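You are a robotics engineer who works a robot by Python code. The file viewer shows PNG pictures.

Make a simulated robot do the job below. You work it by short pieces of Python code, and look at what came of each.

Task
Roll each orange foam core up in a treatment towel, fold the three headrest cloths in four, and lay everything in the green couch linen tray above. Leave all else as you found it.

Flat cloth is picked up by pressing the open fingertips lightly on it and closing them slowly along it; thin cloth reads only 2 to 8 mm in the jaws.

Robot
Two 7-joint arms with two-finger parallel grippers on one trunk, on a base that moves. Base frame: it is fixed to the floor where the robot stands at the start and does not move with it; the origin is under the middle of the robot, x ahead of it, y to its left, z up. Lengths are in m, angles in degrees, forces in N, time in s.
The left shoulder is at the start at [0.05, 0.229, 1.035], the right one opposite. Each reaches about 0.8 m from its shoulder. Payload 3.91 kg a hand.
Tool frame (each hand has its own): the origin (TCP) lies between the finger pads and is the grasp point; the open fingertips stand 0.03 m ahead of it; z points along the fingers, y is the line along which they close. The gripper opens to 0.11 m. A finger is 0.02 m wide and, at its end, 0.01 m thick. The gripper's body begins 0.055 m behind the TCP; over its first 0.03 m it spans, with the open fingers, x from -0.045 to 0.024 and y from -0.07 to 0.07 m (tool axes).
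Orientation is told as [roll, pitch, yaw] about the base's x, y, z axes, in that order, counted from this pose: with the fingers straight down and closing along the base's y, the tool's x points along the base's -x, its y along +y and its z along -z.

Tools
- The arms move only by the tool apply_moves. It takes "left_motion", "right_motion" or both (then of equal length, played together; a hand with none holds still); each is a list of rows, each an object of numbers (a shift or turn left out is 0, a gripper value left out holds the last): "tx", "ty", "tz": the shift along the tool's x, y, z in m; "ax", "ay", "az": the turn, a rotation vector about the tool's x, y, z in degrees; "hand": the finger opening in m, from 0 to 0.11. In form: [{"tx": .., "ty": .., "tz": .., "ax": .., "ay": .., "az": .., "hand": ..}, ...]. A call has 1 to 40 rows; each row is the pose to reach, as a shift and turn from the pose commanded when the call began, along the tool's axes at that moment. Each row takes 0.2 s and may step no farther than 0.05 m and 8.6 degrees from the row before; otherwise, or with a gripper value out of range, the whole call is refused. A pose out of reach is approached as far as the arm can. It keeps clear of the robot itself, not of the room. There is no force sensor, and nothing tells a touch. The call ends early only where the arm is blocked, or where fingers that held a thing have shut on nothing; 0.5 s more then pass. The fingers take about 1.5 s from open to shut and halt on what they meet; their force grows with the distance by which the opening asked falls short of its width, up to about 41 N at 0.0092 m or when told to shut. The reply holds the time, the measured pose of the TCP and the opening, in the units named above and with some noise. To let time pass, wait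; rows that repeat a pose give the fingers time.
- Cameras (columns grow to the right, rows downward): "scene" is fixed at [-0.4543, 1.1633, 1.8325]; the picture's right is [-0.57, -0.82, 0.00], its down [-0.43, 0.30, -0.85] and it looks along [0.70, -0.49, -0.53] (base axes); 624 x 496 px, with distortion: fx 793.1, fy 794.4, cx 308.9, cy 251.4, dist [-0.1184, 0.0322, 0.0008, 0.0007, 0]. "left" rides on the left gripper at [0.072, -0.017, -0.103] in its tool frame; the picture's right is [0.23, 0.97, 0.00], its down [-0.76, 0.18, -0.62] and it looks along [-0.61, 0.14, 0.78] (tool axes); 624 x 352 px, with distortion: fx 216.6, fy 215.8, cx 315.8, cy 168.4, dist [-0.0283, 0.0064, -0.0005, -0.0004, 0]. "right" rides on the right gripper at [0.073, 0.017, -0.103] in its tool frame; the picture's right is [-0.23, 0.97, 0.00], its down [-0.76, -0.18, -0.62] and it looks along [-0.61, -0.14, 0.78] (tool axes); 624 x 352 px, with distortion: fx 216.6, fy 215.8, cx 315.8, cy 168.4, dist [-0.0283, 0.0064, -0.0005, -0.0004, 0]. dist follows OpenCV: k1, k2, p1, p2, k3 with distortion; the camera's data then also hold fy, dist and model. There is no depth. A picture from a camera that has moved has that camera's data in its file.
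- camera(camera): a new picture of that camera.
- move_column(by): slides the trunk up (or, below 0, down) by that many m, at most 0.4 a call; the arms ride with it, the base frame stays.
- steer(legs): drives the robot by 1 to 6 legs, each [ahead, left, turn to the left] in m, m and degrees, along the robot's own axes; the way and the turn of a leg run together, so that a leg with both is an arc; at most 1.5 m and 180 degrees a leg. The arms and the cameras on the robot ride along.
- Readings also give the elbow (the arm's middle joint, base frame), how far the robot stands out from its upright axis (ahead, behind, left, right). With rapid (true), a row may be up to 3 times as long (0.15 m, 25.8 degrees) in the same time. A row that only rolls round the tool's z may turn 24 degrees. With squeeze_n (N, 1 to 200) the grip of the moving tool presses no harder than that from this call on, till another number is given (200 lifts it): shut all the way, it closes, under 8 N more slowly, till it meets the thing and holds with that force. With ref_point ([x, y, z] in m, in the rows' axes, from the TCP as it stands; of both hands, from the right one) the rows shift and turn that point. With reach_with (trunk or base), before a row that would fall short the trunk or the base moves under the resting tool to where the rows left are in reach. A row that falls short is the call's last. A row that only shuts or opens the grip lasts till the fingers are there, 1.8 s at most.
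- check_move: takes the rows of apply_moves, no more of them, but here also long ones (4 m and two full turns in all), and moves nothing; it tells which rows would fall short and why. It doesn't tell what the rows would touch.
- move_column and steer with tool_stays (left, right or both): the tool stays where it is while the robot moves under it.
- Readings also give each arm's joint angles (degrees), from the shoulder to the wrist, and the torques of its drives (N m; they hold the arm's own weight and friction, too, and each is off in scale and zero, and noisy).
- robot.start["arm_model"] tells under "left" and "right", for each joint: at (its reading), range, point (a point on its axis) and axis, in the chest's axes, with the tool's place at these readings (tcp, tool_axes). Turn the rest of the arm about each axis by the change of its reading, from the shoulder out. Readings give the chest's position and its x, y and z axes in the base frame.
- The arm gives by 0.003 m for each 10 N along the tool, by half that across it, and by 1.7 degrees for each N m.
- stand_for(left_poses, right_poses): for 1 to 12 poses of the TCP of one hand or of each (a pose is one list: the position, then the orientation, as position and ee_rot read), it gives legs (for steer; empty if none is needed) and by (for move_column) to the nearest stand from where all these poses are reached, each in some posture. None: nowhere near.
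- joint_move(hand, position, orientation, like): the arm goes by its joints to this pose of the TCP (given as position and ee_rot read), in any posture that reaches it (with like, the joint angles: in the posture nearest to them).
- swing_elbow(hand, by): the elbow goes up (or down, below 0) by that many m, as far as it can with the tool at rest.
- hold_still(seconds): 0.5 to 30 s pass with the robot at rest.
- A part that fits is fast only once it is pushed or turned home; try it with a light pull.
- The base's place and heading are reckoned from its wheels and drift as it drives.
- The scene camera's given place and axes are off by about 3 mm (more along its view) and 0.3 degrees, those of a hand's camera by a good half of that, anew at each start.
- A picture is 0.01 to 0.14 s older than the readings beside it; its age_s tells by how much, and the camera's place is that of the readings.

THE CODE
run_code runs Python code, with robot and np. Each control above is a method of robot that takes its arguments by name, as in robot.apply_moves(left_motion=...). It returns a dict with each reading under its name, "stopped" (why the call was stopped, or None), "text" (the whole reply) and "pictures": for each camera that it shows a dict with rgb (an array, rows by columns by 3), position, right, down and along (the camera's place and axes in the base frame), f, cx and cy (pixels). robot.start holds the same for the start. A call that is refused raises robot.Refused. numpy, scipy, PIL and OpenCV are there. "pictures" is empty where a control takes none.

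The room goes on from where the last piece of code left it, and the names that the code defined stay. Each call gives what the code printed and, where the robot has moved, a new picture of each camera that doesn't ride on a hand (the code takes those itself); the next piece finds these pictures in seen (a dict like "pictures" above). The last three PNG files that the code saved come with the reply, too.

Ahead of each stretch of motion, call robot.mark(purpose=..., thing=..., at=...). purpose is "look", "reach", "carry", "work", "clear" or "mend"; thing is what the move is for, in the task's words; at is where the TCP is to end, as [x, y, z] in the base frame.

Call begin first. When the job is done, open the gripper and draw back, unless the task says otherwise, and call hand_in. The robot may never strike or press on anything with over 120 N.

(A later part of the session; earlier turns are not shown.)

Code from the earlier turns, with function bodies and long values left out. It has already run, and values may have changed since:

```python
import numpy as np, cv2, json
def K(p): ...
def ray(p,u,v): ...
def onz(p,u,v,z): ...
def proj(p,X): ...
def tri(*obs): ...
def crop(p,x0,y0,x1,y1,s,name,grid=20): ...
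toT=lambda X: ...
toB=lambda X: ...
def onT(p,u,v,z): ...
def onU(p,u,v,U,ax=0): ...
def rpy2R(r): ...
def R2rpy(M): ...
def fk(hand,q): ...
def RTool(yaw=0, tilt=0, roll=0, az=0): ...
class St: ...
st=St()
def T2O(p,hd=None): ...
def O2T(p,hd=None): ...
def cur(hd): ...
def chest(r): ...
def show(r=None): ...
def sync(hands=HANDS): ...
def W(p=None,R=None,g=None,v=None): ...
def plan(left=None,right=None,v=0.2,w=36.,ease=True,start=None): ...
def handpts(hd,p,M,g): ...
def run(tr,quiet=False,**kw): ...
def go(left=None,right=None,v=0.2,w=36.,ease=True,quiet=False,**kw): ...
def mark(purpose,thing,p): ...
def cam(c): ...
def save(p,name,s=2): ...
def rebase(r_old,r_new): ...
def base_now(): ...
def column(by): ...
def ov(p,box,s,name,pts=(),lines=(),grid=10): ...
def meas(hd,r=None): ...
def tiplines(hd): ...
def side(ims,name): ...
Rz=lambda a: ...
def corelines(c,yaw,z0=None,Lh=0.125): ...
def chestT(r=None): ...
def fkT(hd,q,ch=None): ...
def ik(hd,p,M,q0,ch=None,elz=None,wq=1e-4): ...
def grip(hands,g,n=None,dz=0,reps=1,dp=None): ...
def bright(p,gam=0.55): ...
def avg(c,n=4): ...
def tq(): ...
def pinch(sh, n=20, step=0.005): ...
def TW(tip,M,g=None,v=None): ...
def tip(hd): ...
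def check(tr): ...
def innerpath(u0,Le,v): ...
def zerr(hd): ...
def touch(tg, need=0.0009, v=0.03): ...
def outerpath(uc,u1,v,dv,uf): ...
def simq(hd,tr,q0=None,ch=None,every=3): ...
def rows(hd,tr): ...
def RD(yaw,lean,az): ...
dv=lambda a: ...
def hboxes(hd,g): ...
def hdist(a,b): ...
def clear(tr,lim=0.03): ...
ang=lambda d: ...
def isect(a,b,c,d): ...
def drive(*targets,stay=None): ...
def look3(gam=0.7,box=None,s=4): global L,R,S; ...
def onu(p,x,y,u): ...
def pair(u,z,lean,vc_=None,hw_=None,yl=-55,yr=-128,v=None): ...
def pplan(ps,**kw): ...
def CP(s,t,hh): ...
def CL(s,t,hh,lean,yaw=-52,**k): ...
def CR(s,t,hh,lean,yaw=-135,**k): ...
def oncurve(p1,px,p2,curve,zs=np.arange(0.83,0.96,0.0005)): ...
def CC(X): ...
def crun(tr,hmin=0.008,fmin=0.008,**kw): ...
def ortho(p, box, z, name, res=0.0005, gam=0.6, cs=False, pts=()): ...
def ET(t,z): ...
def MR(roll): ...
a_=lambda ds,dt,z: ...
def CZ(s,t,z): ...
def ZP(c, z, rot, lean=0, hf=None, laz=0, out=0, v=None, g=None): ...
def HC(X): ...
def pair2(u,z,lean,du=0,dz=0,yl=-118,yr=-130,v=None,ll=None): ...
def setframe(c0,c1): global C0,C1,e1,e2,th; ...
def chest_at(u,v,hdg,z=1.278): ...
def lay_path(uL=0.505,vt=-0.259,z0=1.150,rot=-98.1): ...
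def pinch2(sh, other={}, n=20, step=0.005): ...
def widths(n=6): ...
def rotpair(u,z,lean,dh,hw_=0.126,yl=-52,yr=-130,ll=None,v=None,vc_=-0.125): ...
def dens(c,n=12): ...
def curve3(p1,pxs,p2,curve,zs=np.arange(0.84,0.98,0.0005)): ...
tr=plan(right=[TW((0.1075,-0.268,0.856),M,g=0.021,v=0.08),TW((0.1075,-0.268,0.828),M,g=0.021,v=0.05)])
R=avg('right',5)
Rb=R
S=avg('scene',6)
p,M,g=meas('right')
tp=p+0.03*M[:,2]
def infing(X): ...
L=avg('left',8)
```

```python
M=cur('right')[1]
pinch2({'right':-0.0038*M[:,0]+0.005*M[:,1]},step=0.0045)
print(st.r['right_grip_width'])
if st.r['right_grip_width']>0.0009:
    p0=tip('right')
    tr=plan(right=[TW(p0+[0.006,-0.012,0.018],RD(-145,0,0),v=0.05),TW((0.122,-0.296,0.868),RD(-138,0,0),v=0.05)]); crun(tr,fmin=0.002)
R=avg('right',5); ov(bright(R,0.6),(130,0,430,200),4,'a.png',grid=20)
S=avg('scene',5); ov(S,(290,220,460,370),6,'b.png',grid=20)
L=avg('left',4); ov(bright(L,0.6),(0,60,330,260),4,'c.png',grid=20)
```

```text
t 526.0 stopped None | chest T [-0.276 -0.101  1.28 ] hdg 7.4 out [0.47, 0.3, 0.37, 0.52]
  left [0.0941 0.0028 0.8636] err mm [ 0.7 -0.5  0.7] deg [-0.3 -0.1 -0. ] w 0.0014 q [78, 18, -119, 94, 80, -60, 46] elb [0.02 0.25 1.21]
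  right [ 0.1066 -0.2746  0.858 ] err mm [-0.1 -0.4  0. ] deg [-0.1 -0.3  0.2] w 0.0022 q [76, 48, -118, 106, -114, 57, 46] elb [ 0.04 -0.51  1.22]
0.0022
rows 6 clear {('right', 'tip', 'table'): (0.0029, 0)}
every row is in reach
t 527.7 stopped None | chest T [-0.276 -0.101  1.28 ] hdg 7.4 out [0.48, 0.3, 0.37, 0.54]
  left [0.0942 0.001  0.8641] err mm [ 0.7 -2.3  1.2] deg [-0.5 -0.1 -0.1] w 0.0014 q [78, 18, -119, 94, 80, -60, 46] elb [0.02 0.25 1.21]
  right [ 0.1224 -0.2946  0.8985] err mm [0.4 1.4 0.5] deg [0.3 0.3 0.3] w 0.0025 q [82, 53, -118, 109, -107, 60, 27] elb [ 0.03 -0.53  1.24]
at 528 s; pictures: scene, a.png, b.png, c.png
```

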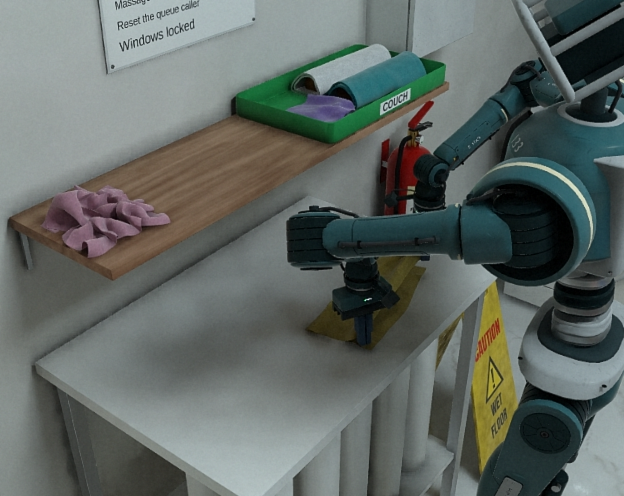

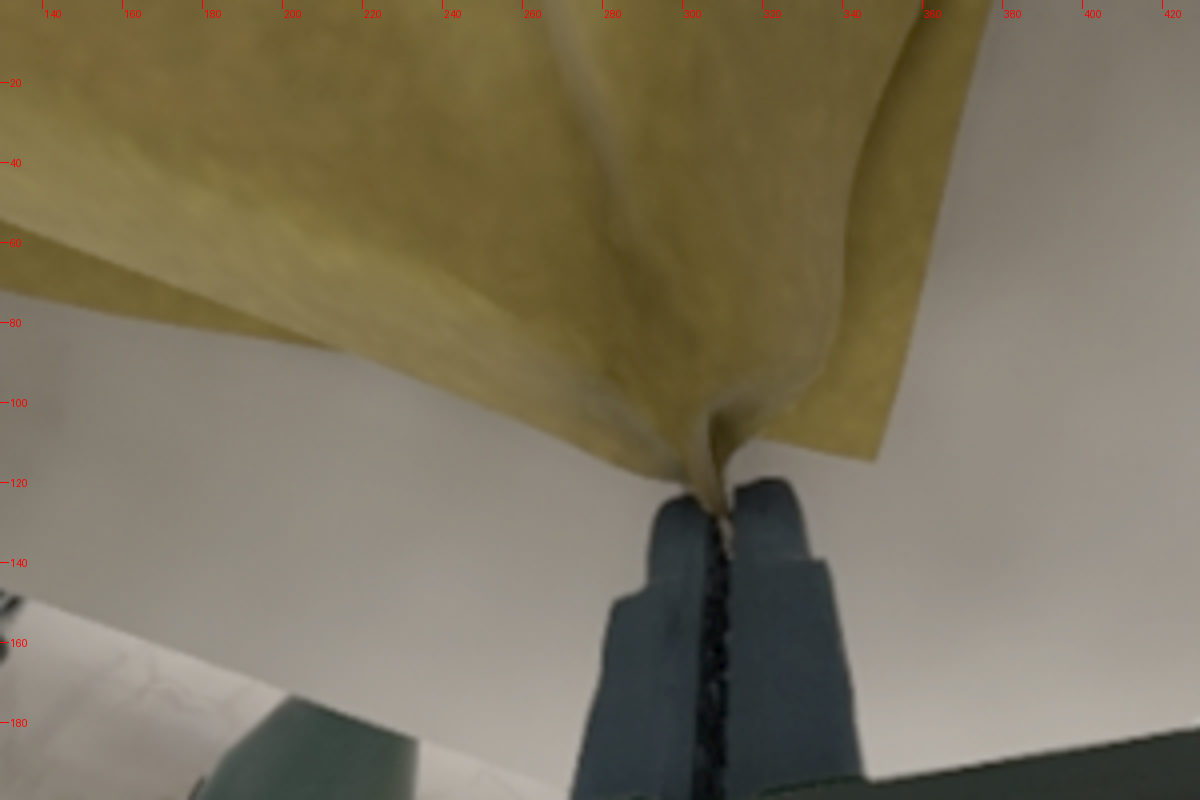

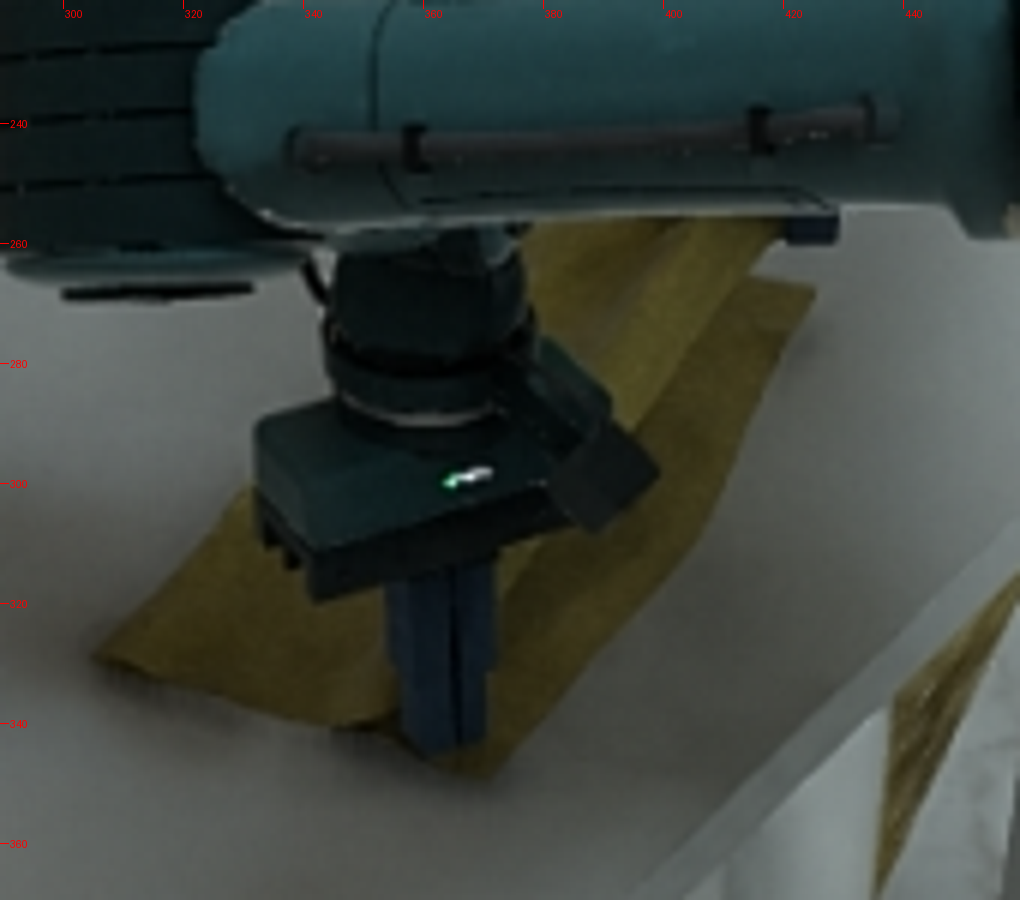

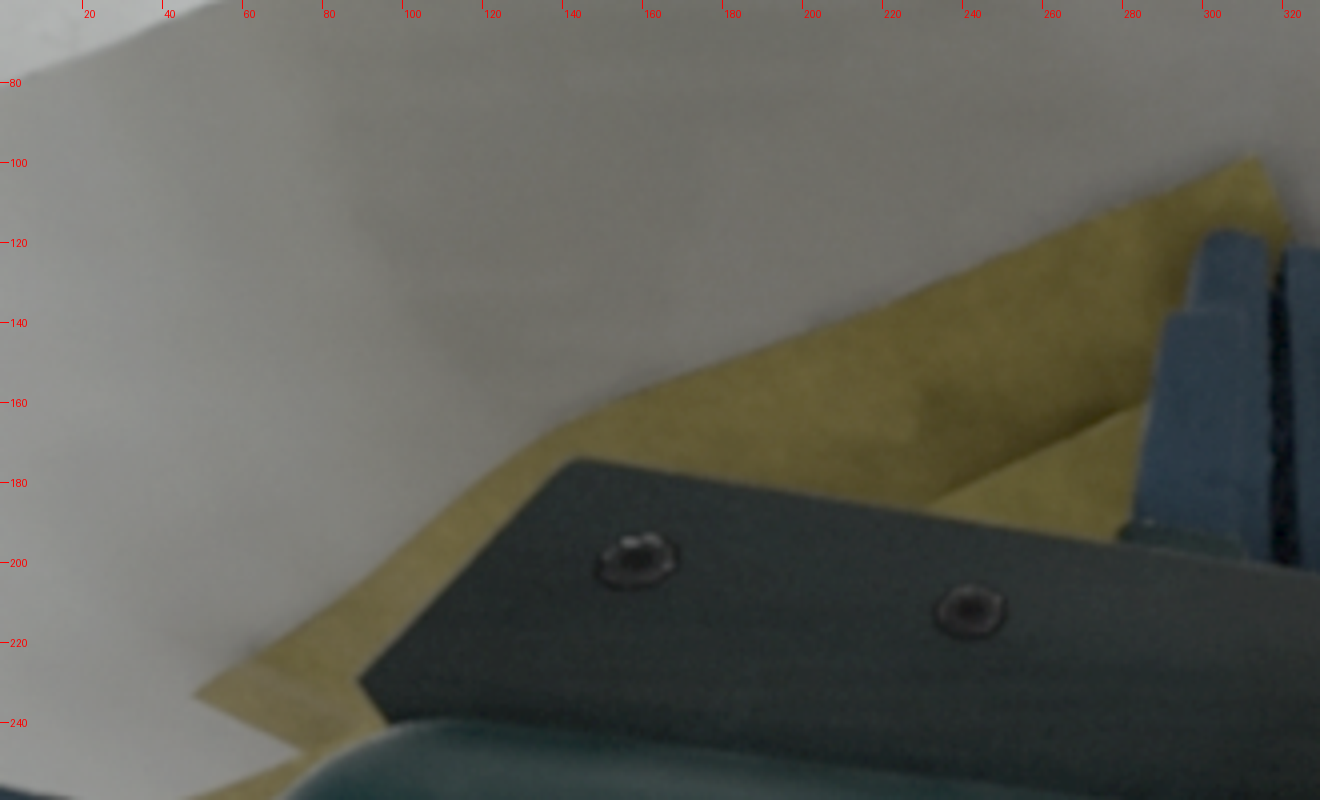

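```python
vc=-0.142; hw=0.146
mark('mend','yellow headrest cloth, spread on the table',(0.225,-0.142,0.957))
k=dict(yl=-42,yr=-134)
tr=pplan([pair2(0.112,0.90,-3,**k,v=0.08),pair2(0.085,1.06,-6,**k),pair2(0.02,1.15,-15,ll=-12,**k),pair2(-0.05,1.125,-27,ll=-22,v=0.08,**k),pair2(-0.048,1.04,-26,ll=-22,**k),pair2(0.0,0.975,-14,**k),pair2(0.10,0.94,2,**k),pair2(0.232,0.93,20,**k)],v=0.13,w=25)
crun(tr,fmin=0.002)
look3()
ortho(S,(-0.05,0.36,-0.38,0.10),0.831,'a.png',res=0.0005)
```

```text
rows 35 clear {('left', 'tip', 'table'): (0.0089, 0), ('right', 'cam', 'shelf'): (0.0268, 34)}
every row is in reach
t 535.2 stopped None | chest T [-0.276 -0.101  1.278] hdg 7.4 out [0.54, 0.3, 0.37, 0.53]
  left [0.2223 0.0037 0.9586] err mm [ 0.6 -0.3  0.4] deg [0.2 0.  0. ] w 0.0014 q [91, 16, -117, 91, 68, -57, 36] elb [0.03 0.24 1.27]
  right [ 0.2223 -0.288   0.9583] err mm [ 0.5 -0.   0.1] deg [ 0.2 -0.1 -0.1] w 0.0022 q [89, 52, -116, 106, -120, 57, 29] elb [ 0.04 -0.52  1.27]
at 535 s; pictures: scene, b.png, c.png, a.png
```

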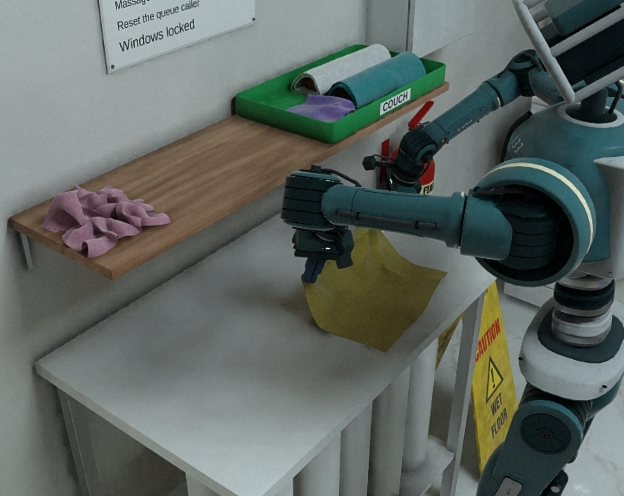

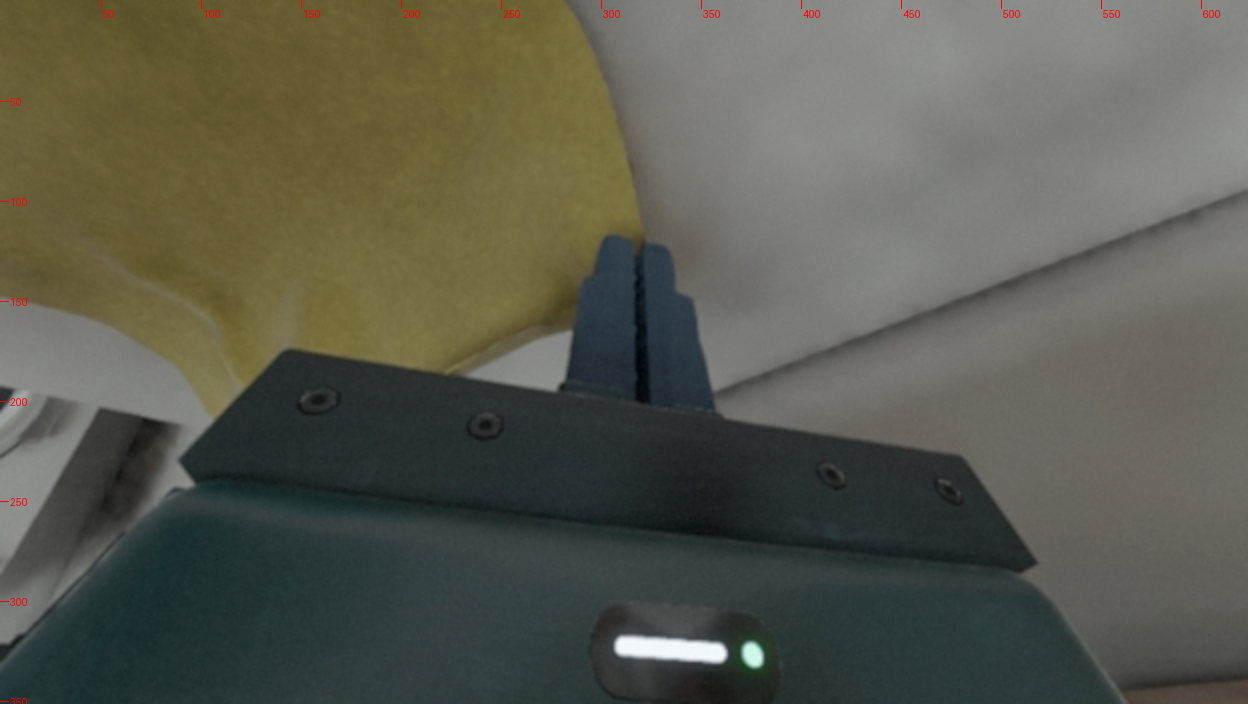

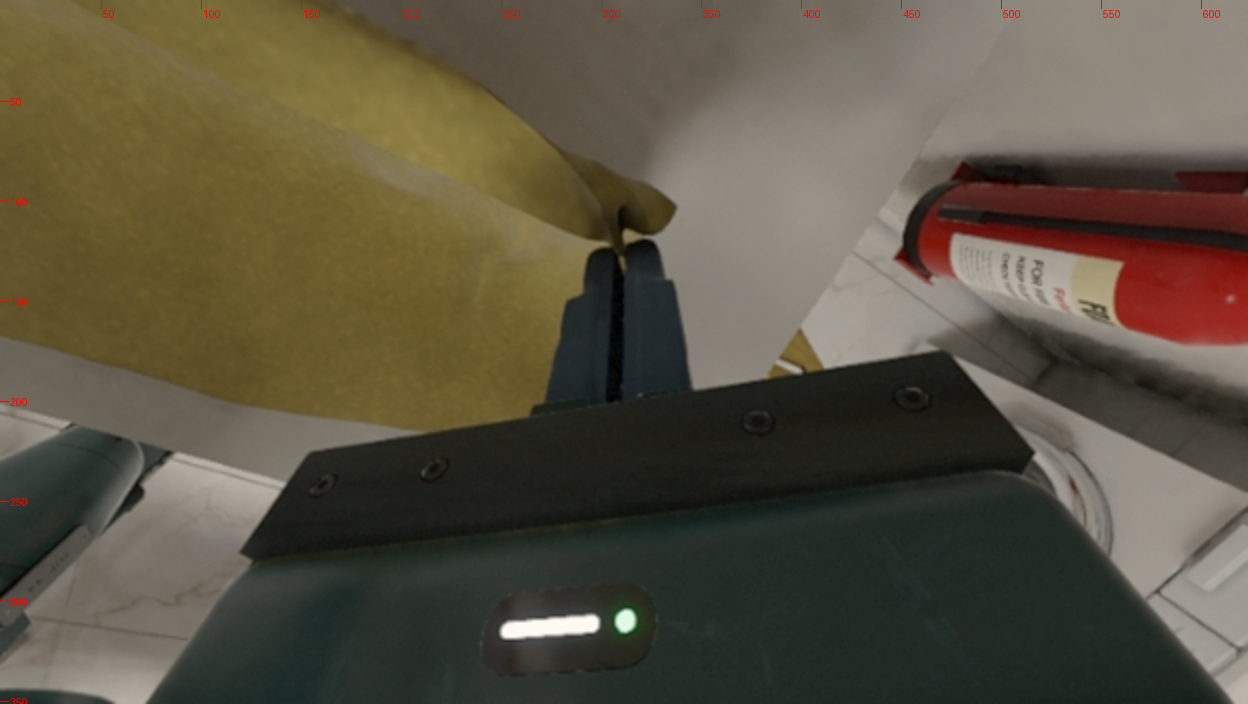

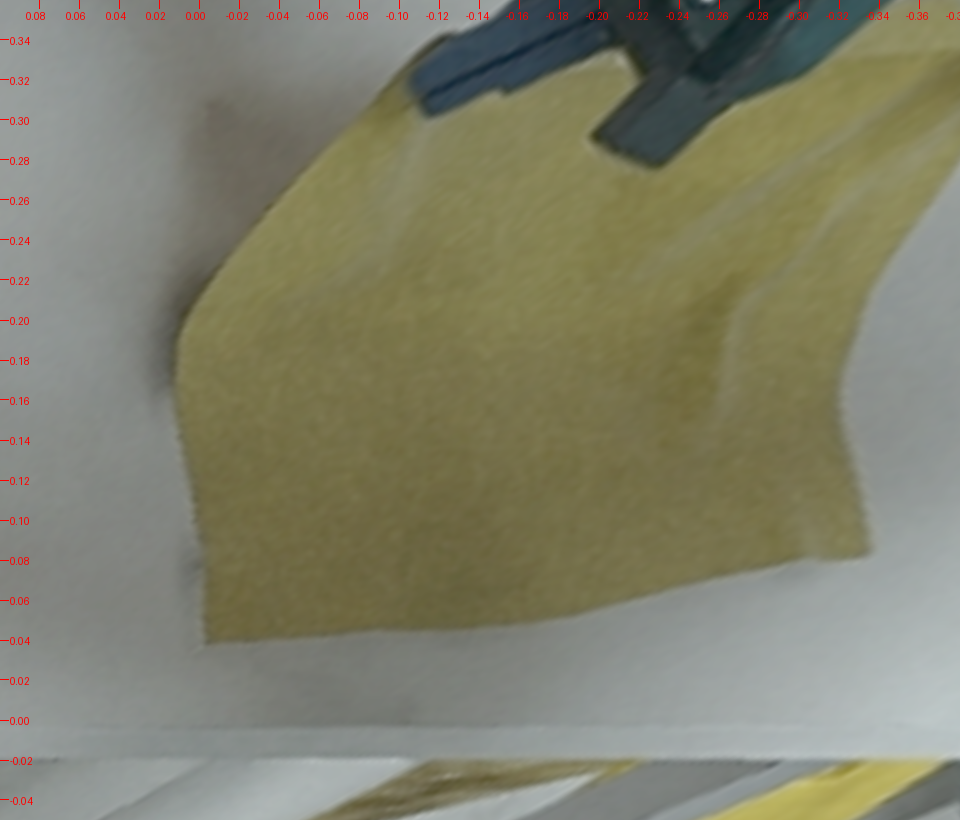

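```python
setframe((0.038,-0.003),(0.084,-0.337))
print(CC(tip('left')),CC(tip('right')))
mark('work','yellow headrest cloth, first fold',CP(0.014,0.15,0.034))
tr=pplan([(CL(0.16,.011,.112,6,yaw=-46),CR(0.145,.303,.105,6,yaw=-142)),
          (CL(0.092,.007,.096,-6,yaw=-40),CR(0.088,.301,.09,-4,yaw=-142)),
          (CL(0.046,.005,.054,-10,yaw=-34),CR(0.047,.300,.053,-10,yaw=-142)),
          (CL(0.023,.004,.02,-8,yaw=-31,v=0.07),CR(0.027,.299,.021,-9,yaw=-142,v=0.07)),
          (CL(0.013,.003,.004,-4,yaw=-30,v=0.05),CR(0.018,.298,.004,-5,yaw=-142,v=0.05))],v=0.1,w=25)
crun(tr,fmin=0.002)
look3()
ortho(S,(0.0,0.30,-0.38,0.06),0.831,'a.png',res=0.0005)
ortho(R,(0.03,0.23,-0.38,-0.10),0.832,'c.png',res=0.0003,pts=[tip('right')])
```

```text
frame [ 0.038 -0.003] [ 0.084 -0.337] 0.337 7.8
[0.193 0.02  0.101] [0.153 0.309 0.101]
rows 16 clear {('left', 'tip', 'table'): (0.003, 15), ('right', 'cam', 'shelf'): (0.0172, 1), ('right', 'tip', 'table'): (0.0028, 15)}
every row is in reach
t 538.9 stopped None | chest T [-0.276 -0.101  1.279] hdg 7.4 out [0.46, 0.3, 0.37, 0.53]
  left [ 0.0533 -0.0053  0.8633] err mm [-0.1 -1.4  0.4] deg [ 0.  -0.2 -0.1] w 0.0014 q [80, 18, -122, 102, 75, -59, 60] elb [0.02 0.25 1.21]
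  right [ 0.0991 -0.2956  0.863 ] err mm [ 0.  -0.2  0.1] deg [0.2 0.1 0.1] w 0.0022 q [79, 50, -121, 106, -105, 57, 23] elb [ 0.04 -0.52  1.23]
at 539 s; pictures: scene, b.png, a.png, c.png
```

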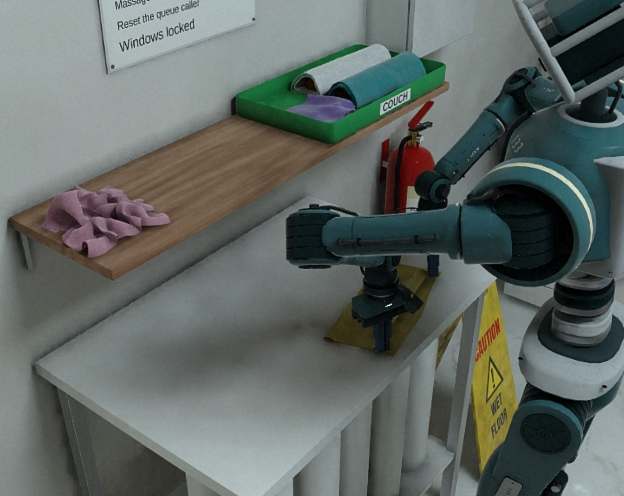

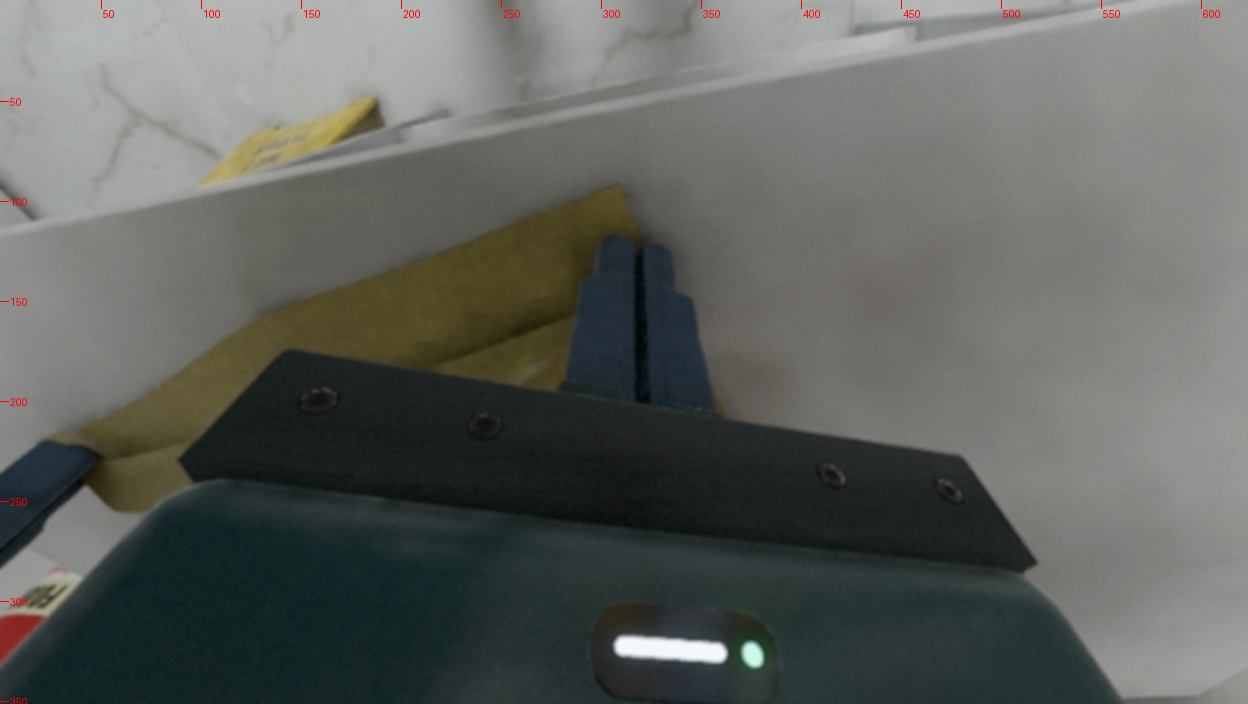

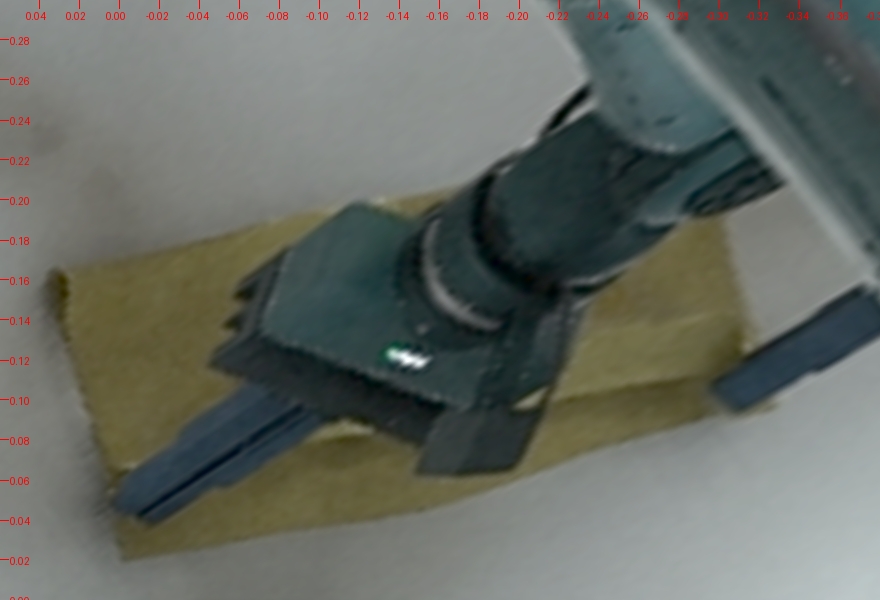

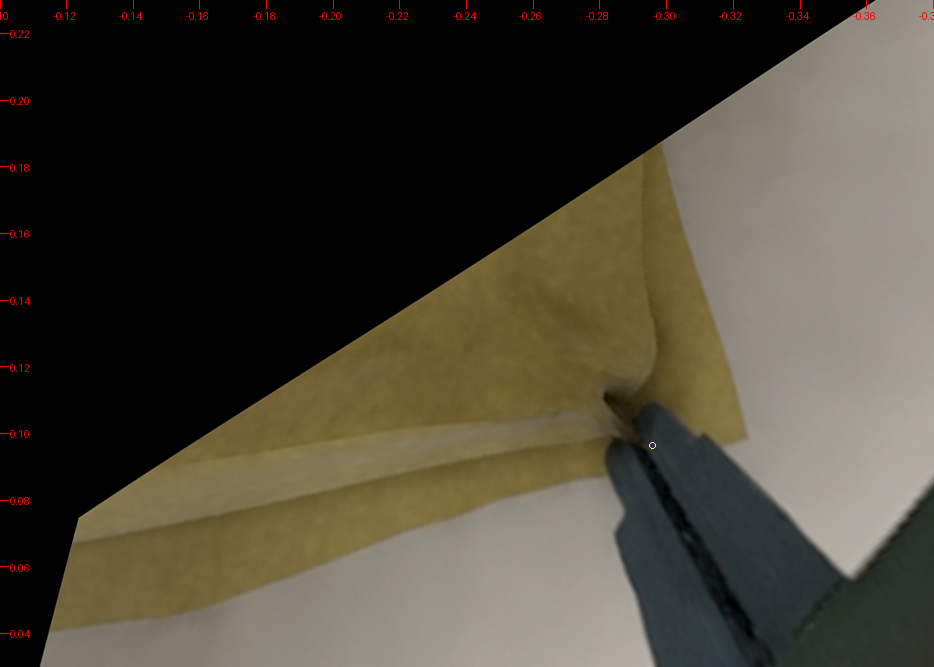

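```python
pl=tip('left'); Ml=cur('left')[1]; pr=tip('right'); Mr=cur('right')[1]
tr=plan(left=[TW(pl+[-0.010,-0.004,0],Ml,v=0.04)]); crun(tr,fmin=0.002,quiet=True)
mark('clear','yellow headrest cloth',(0.07,-0.15,0.93))
pl=tip('left')
tr=pplan([(TW(pl,Ml,g=0.018),TW(pr,Mr,g=0.022)),
          (TW(pl+[-0.012,0.005,0.022],Ml,g=0.018,v=0.06),TW(pr+[-0.010,-0.009,0.022],Mr,g=0.022,v=0.06)),
          (TW((0.03,-0.05,0.93),RD(0,0,0),g=0.03),TW((0.125,-0.285,0.93),RD(-160,0,0),g=0.03))],v=0.12,w=36)
crun(tr,fmin=0.002)
look3()
ortho(S,(0.0,0.30,-0.38,0.06),0.831,'a.png',res=0.0005)
ortho(R,(0.0,0.26,-0.38,0.02),0.832,'c.png',res=0.0004)
ortho(L,(0.0,0.26,-0.36,0.06),0.832,'b.png',res=0.0004)
```

```text
rows 2 clear {('left', 'tip', 'table'): (0.003, 0)}
every row is in reach
rows 9 clear {('left', 'tip', 'table'): (0.0028, 1), ('right', 'tip', 'table'): (0.0022, 1)}
every row is in reach
t 542.5 stopped None | chest T [-0.276 -0.101  1.281] hdg 7.4 out [0.49, 0.3, 0.35, 0.54]
  left [ 0.0303 -0.0506  0.9606] err mm [ 0.3 -0.6  0.6] deg [0.2 0.1 0.1] w 0.0292 q [87, 14, -112, 114, 77, -70, 95] elb [0.04 0.23 1.26]
  right [ 0.1247 -0.2847  0.9605] err mm [-0.3  0.3  0.5] deg [ 0.2 -0.2 -0.1] w 0.0302 q [89, 55, -115, 115, -102, 67, 50] elb [ 0.03 -0.54  1.27]
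at 543 s; pictures: scene, a.png, c.png, b.png
```

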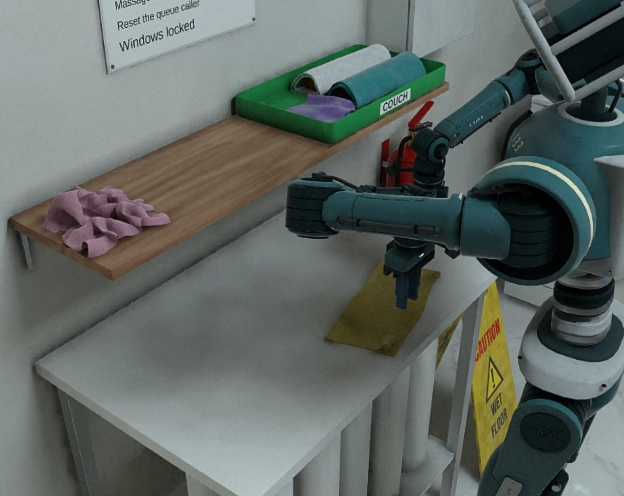

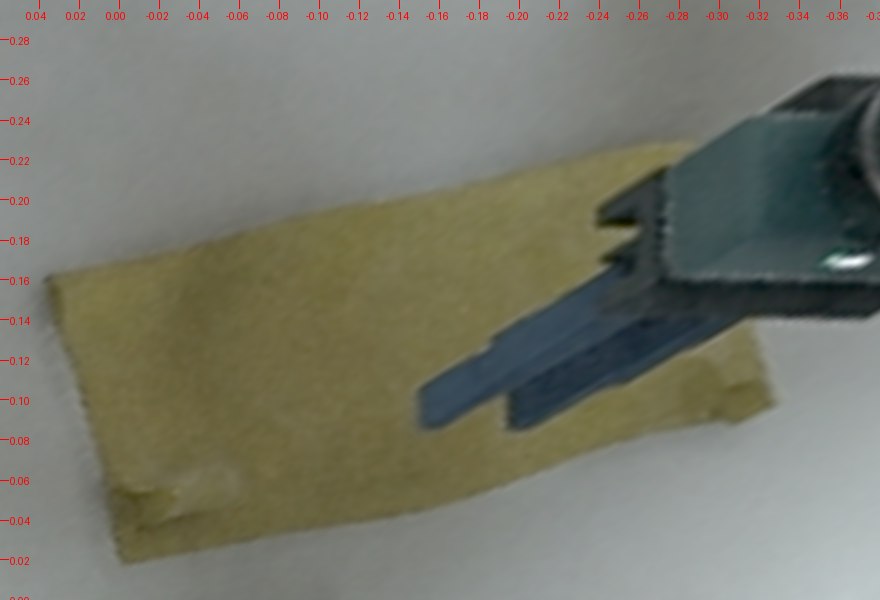

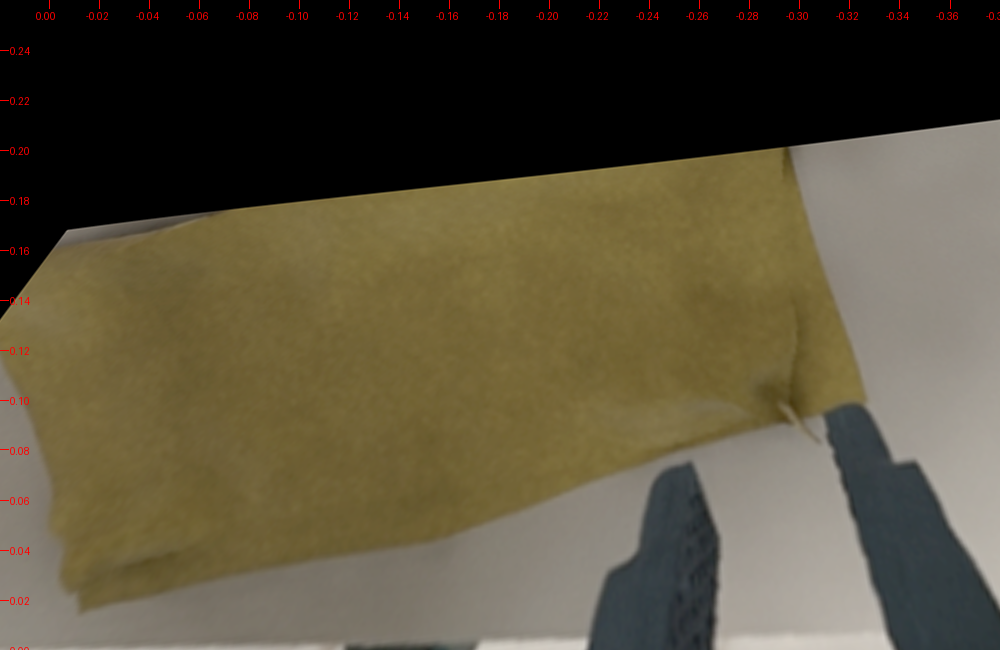

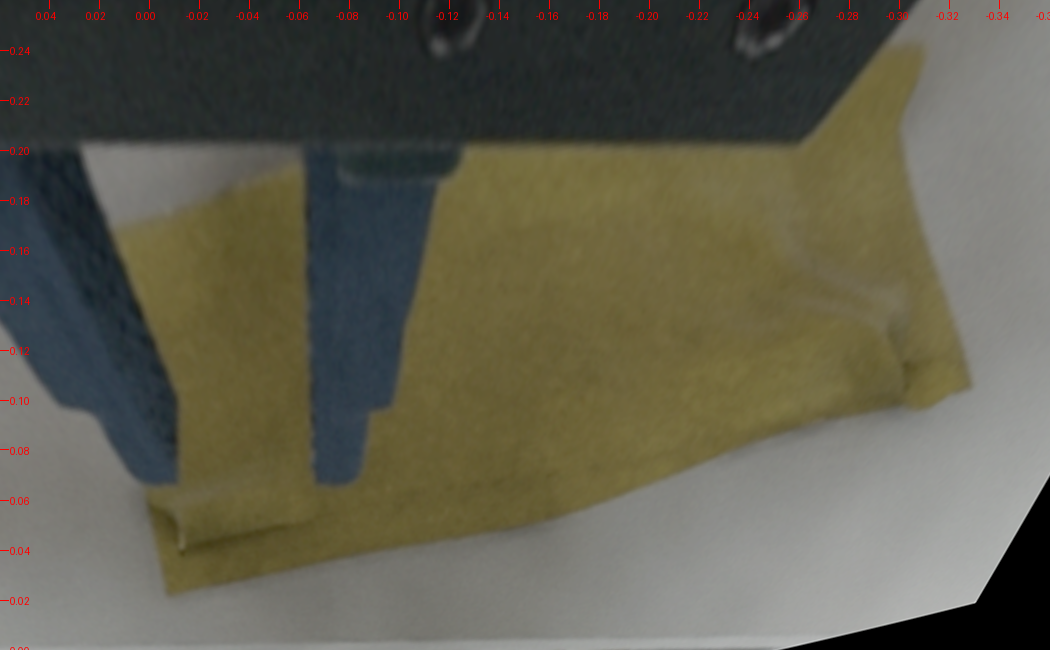

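```python
th=14.5
mark('reach','yellow headrest cloth, midline for the second fold',(0.115,-0.148,0.855))
tr=pplan([(TW((0.045,-0.13,0.90),RD(10,0,0),g=0.045),TW((0.178,-0.19,0.90),RD(th-180,0.5,th-90),g=0.045)),
          (TW((0.056,-0.165,0.865),RD(th,0,0),g=0.05),TW((0.177,-0.136,0.865),RD(th-180,0.5,th-90),g=0.052))],v=0.12,w=36)
crun(tr,fmin=0.002)
L=avg('left',8); R=avg('right',8); S=avg('scene',4)
ortho(L,(0.02,0.14,-0.25,-0.08),0.831,'a.png',res=0.00016,cs=True,pts=[tip('left')])
ortho(R,(0.10,0.24,-0.33,0.06),0.835,'b.png',res=0.0003,pts=[tip('right')])
ortho(L,(0.0,0.16,-0.36,0.04),0.831,'c.png',res=0.0003,pts=[tip('left')])
```

```text
rows 9 clear {'hands': (0.0168, 3)}
every row is in reach
t 544.8 stopped None | chest T [-0.276 -0.101  1.28 ] hdg 7.4 out [0.56, 0.3, 0.3, 0.41]
  left [ 0.0559 -0.1661  0.8954] err mm [-0.1 -1.1  0.4] deg [0.1 0.1 0.1] w 0.0504 q [76, -8, -112, 86, 76, -69, 106] elb [0.04 0.11 1.2 ]
  right [ 0.1766 -0.1354  0.8956] err mm [-0.3  0.3  0.6] deg [-0.1 -0.1 -0.1] w 0.0526 q [79, 23, -111, 86, -100, 64, 60] elb [ 0.1  -0.39  1.22]
at 545 s; pictures: scene, a.png, b.png, c.png
```

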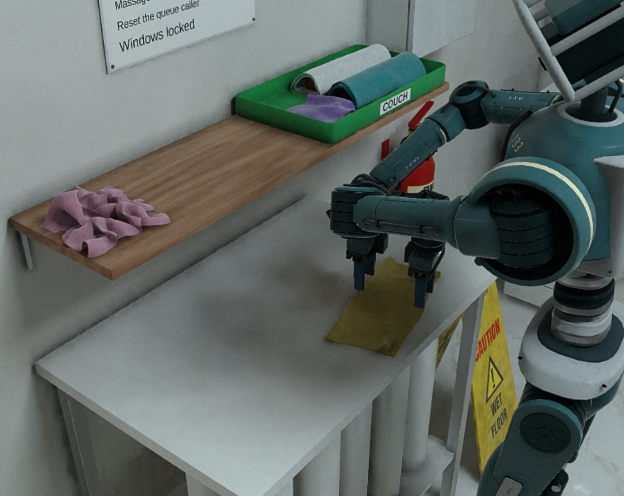

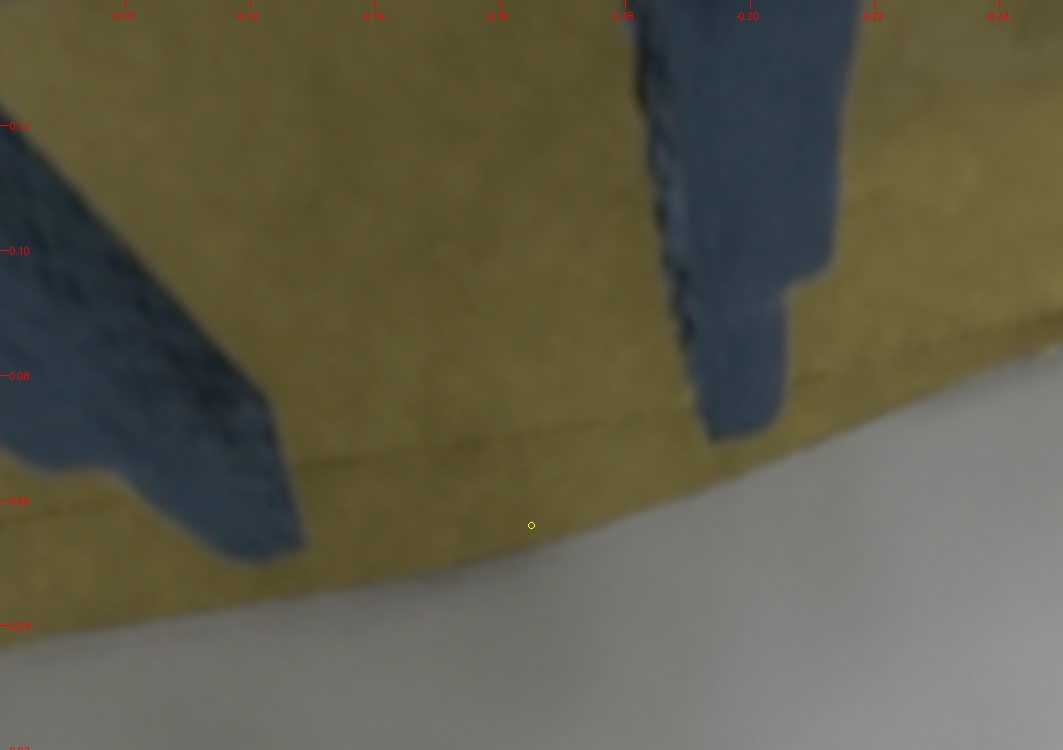

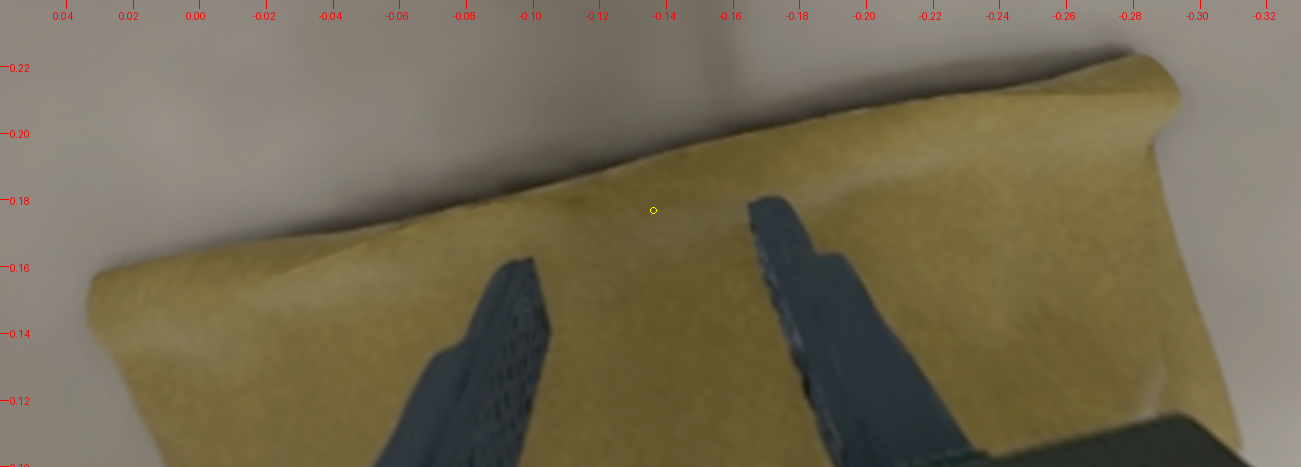

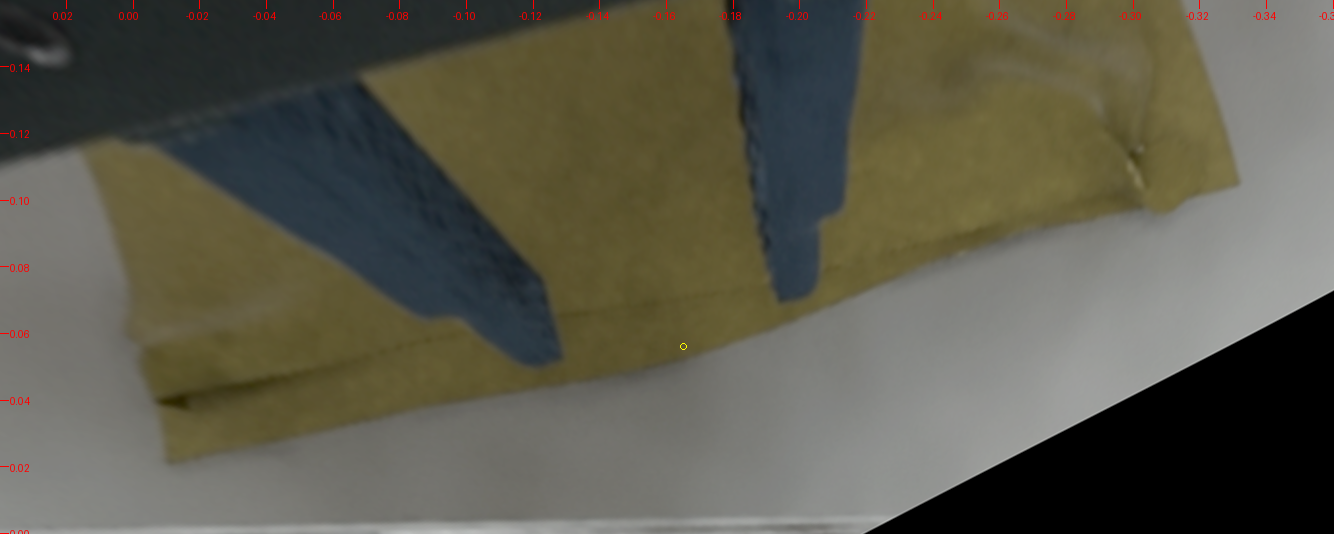

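```python
thL=11.5; thR=13.0
pL=np.array([0.0602,-0.1735]); pR=np.array([0.1785,-0.1345])
ML=RD(thL,0,0); MR=RD(thR-180,0.5,thR-90)
tr=pplan([(TW((*pL,0.838),ML,g=0.05,v=0.06),TW((*pR,0.838),MR,g=0.052,v=0.06)),(TW((*pL,0.822),ML,v=0.03),TW((*pR,0.8205),MR,v=0.03))])
crun(tr,fmin=0.002); print(zerr('left'),zerr('right'))
L=avg('left',6); R=avg('right',6)
ortho(L,(0.02,0.14,-0.25,-0.08),0.831,'a.png',res=0.00016,cs=True,pts=[tip('left')])
ortho(R,(0.12,0.24,-0.22,-0.05),0.832,'b.png',res=0.00016,pts=[tip('right')])
```

```text
rows 7 clear {('left', 'tip', 'table'): (-0.007, 6), ('left', 'fing', 'table'): (0.023, 6), ('right', 'tip', 'table'): (-0.0088, 6), ('right', 'fing', 'table'): (0.0211, 6), 'hands': (0.0322, 3)}
every row is in reach
t 546.5 stopped None | chest T [-0.278 -0.101  1.28 ] hdg 7.4 out [0.56, 0.3, 0.3, 0.39]
  left [ 0.0603 -0.1749  0.8558] err mm [ 0.1 -1.4  3.8] deg [ 0.1 -0.1  0. ] w 0.0504 q [71, -11, -116, 78, 76, -65, 100] elb [0.03 0.09 1.18]
  right [ 0.179  -0.1339  0.8553] err mm [0.6 0.4 4.8] deg [ 0.4 -0.2  0.3] w 0.0526 q [74, 21, -112, 80, -101, 61, 59] elb [ 0.1  -0.38  1.19]
0.0037999999999998035 0.004801142308074824
at 546 s; pictures: scene, a.png, b.png
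```

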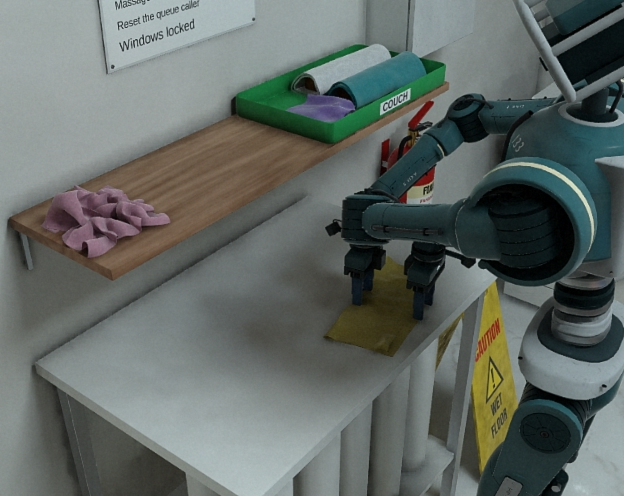

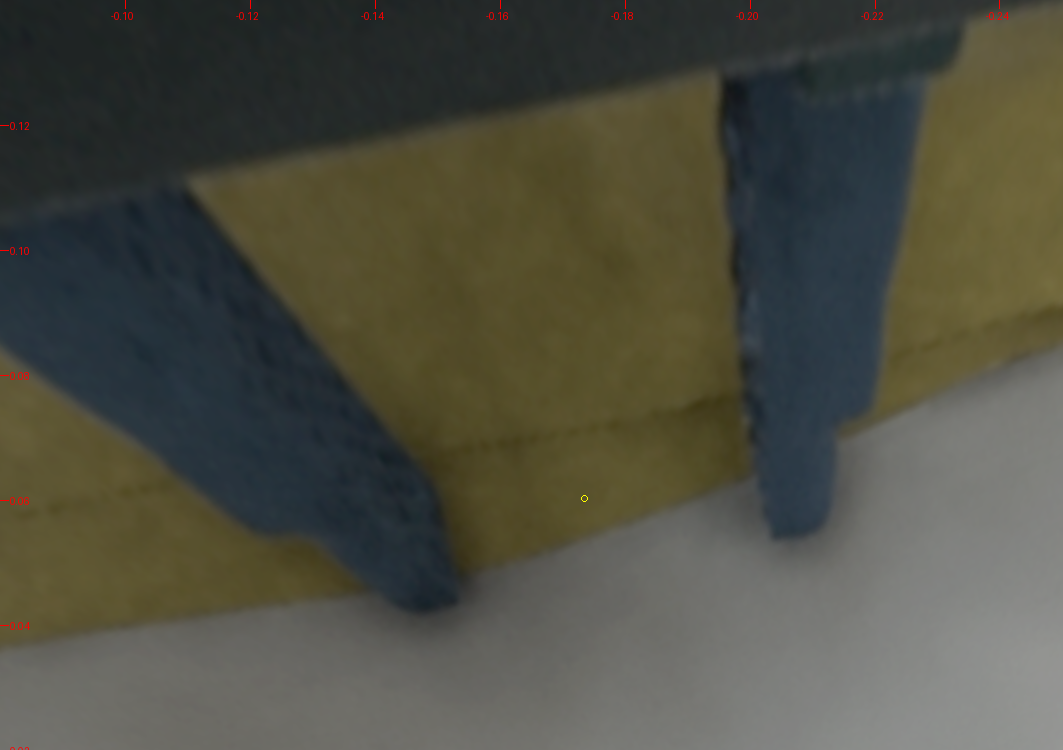

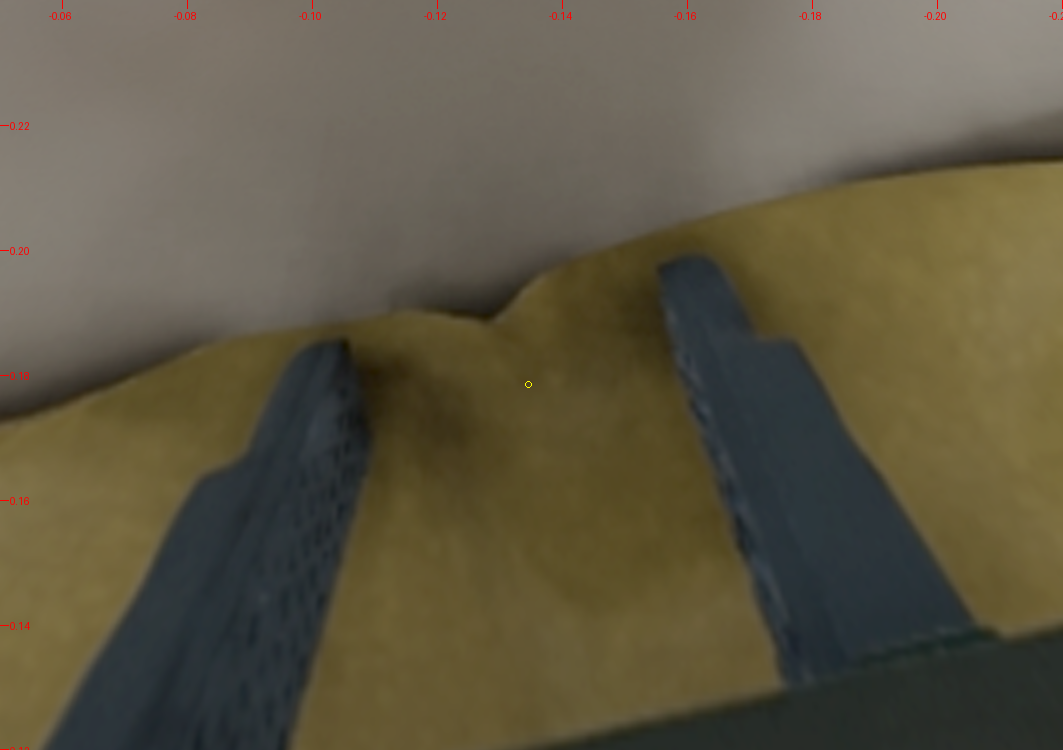

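```python
e2v=np.array(dv(13-90))
pinch({'left':e2v*0.006,'right':e2v*0.0135},step=0.005)
L=avg('left',4); R=avg('right',4); S=avg('scene',4)
ov(bright(L,0.6),(200,60,440,210),5,'a.png',grid=20); ov(bright(R,0.6),(190,60,430,210),5,'b.png',grid=20); ov(S,(300,240,460,370),6,'c.png',grid=20)
```

```text
t 548.9 stopped None | chest T [-0.277 -0.101  1.28 ] hdg 7.4 out [0.56, 0.3, 0.3, 0.4]
  left [ 0.0615 -0.1797  0.8559] err mm [-0.  -0.4  3.9] deg [ 0.1 -0.5 -0.3] w 0.0018 q [71, -12, -116, 77, 75, -65, 100] elb [0.03 0.09 1.18]
  right [ 0.1816 -0.1446  0.8553] err mm [0.2 2.8 4.8] deg [ 0.4 -0.2  0.2] w 0.0086 q [74, 22, -112, 80, -101, 61, 58] elb [ 0.09 -0.38  1.19]
at 549 s; pictures: scene, a.png, b.png, c.png
```

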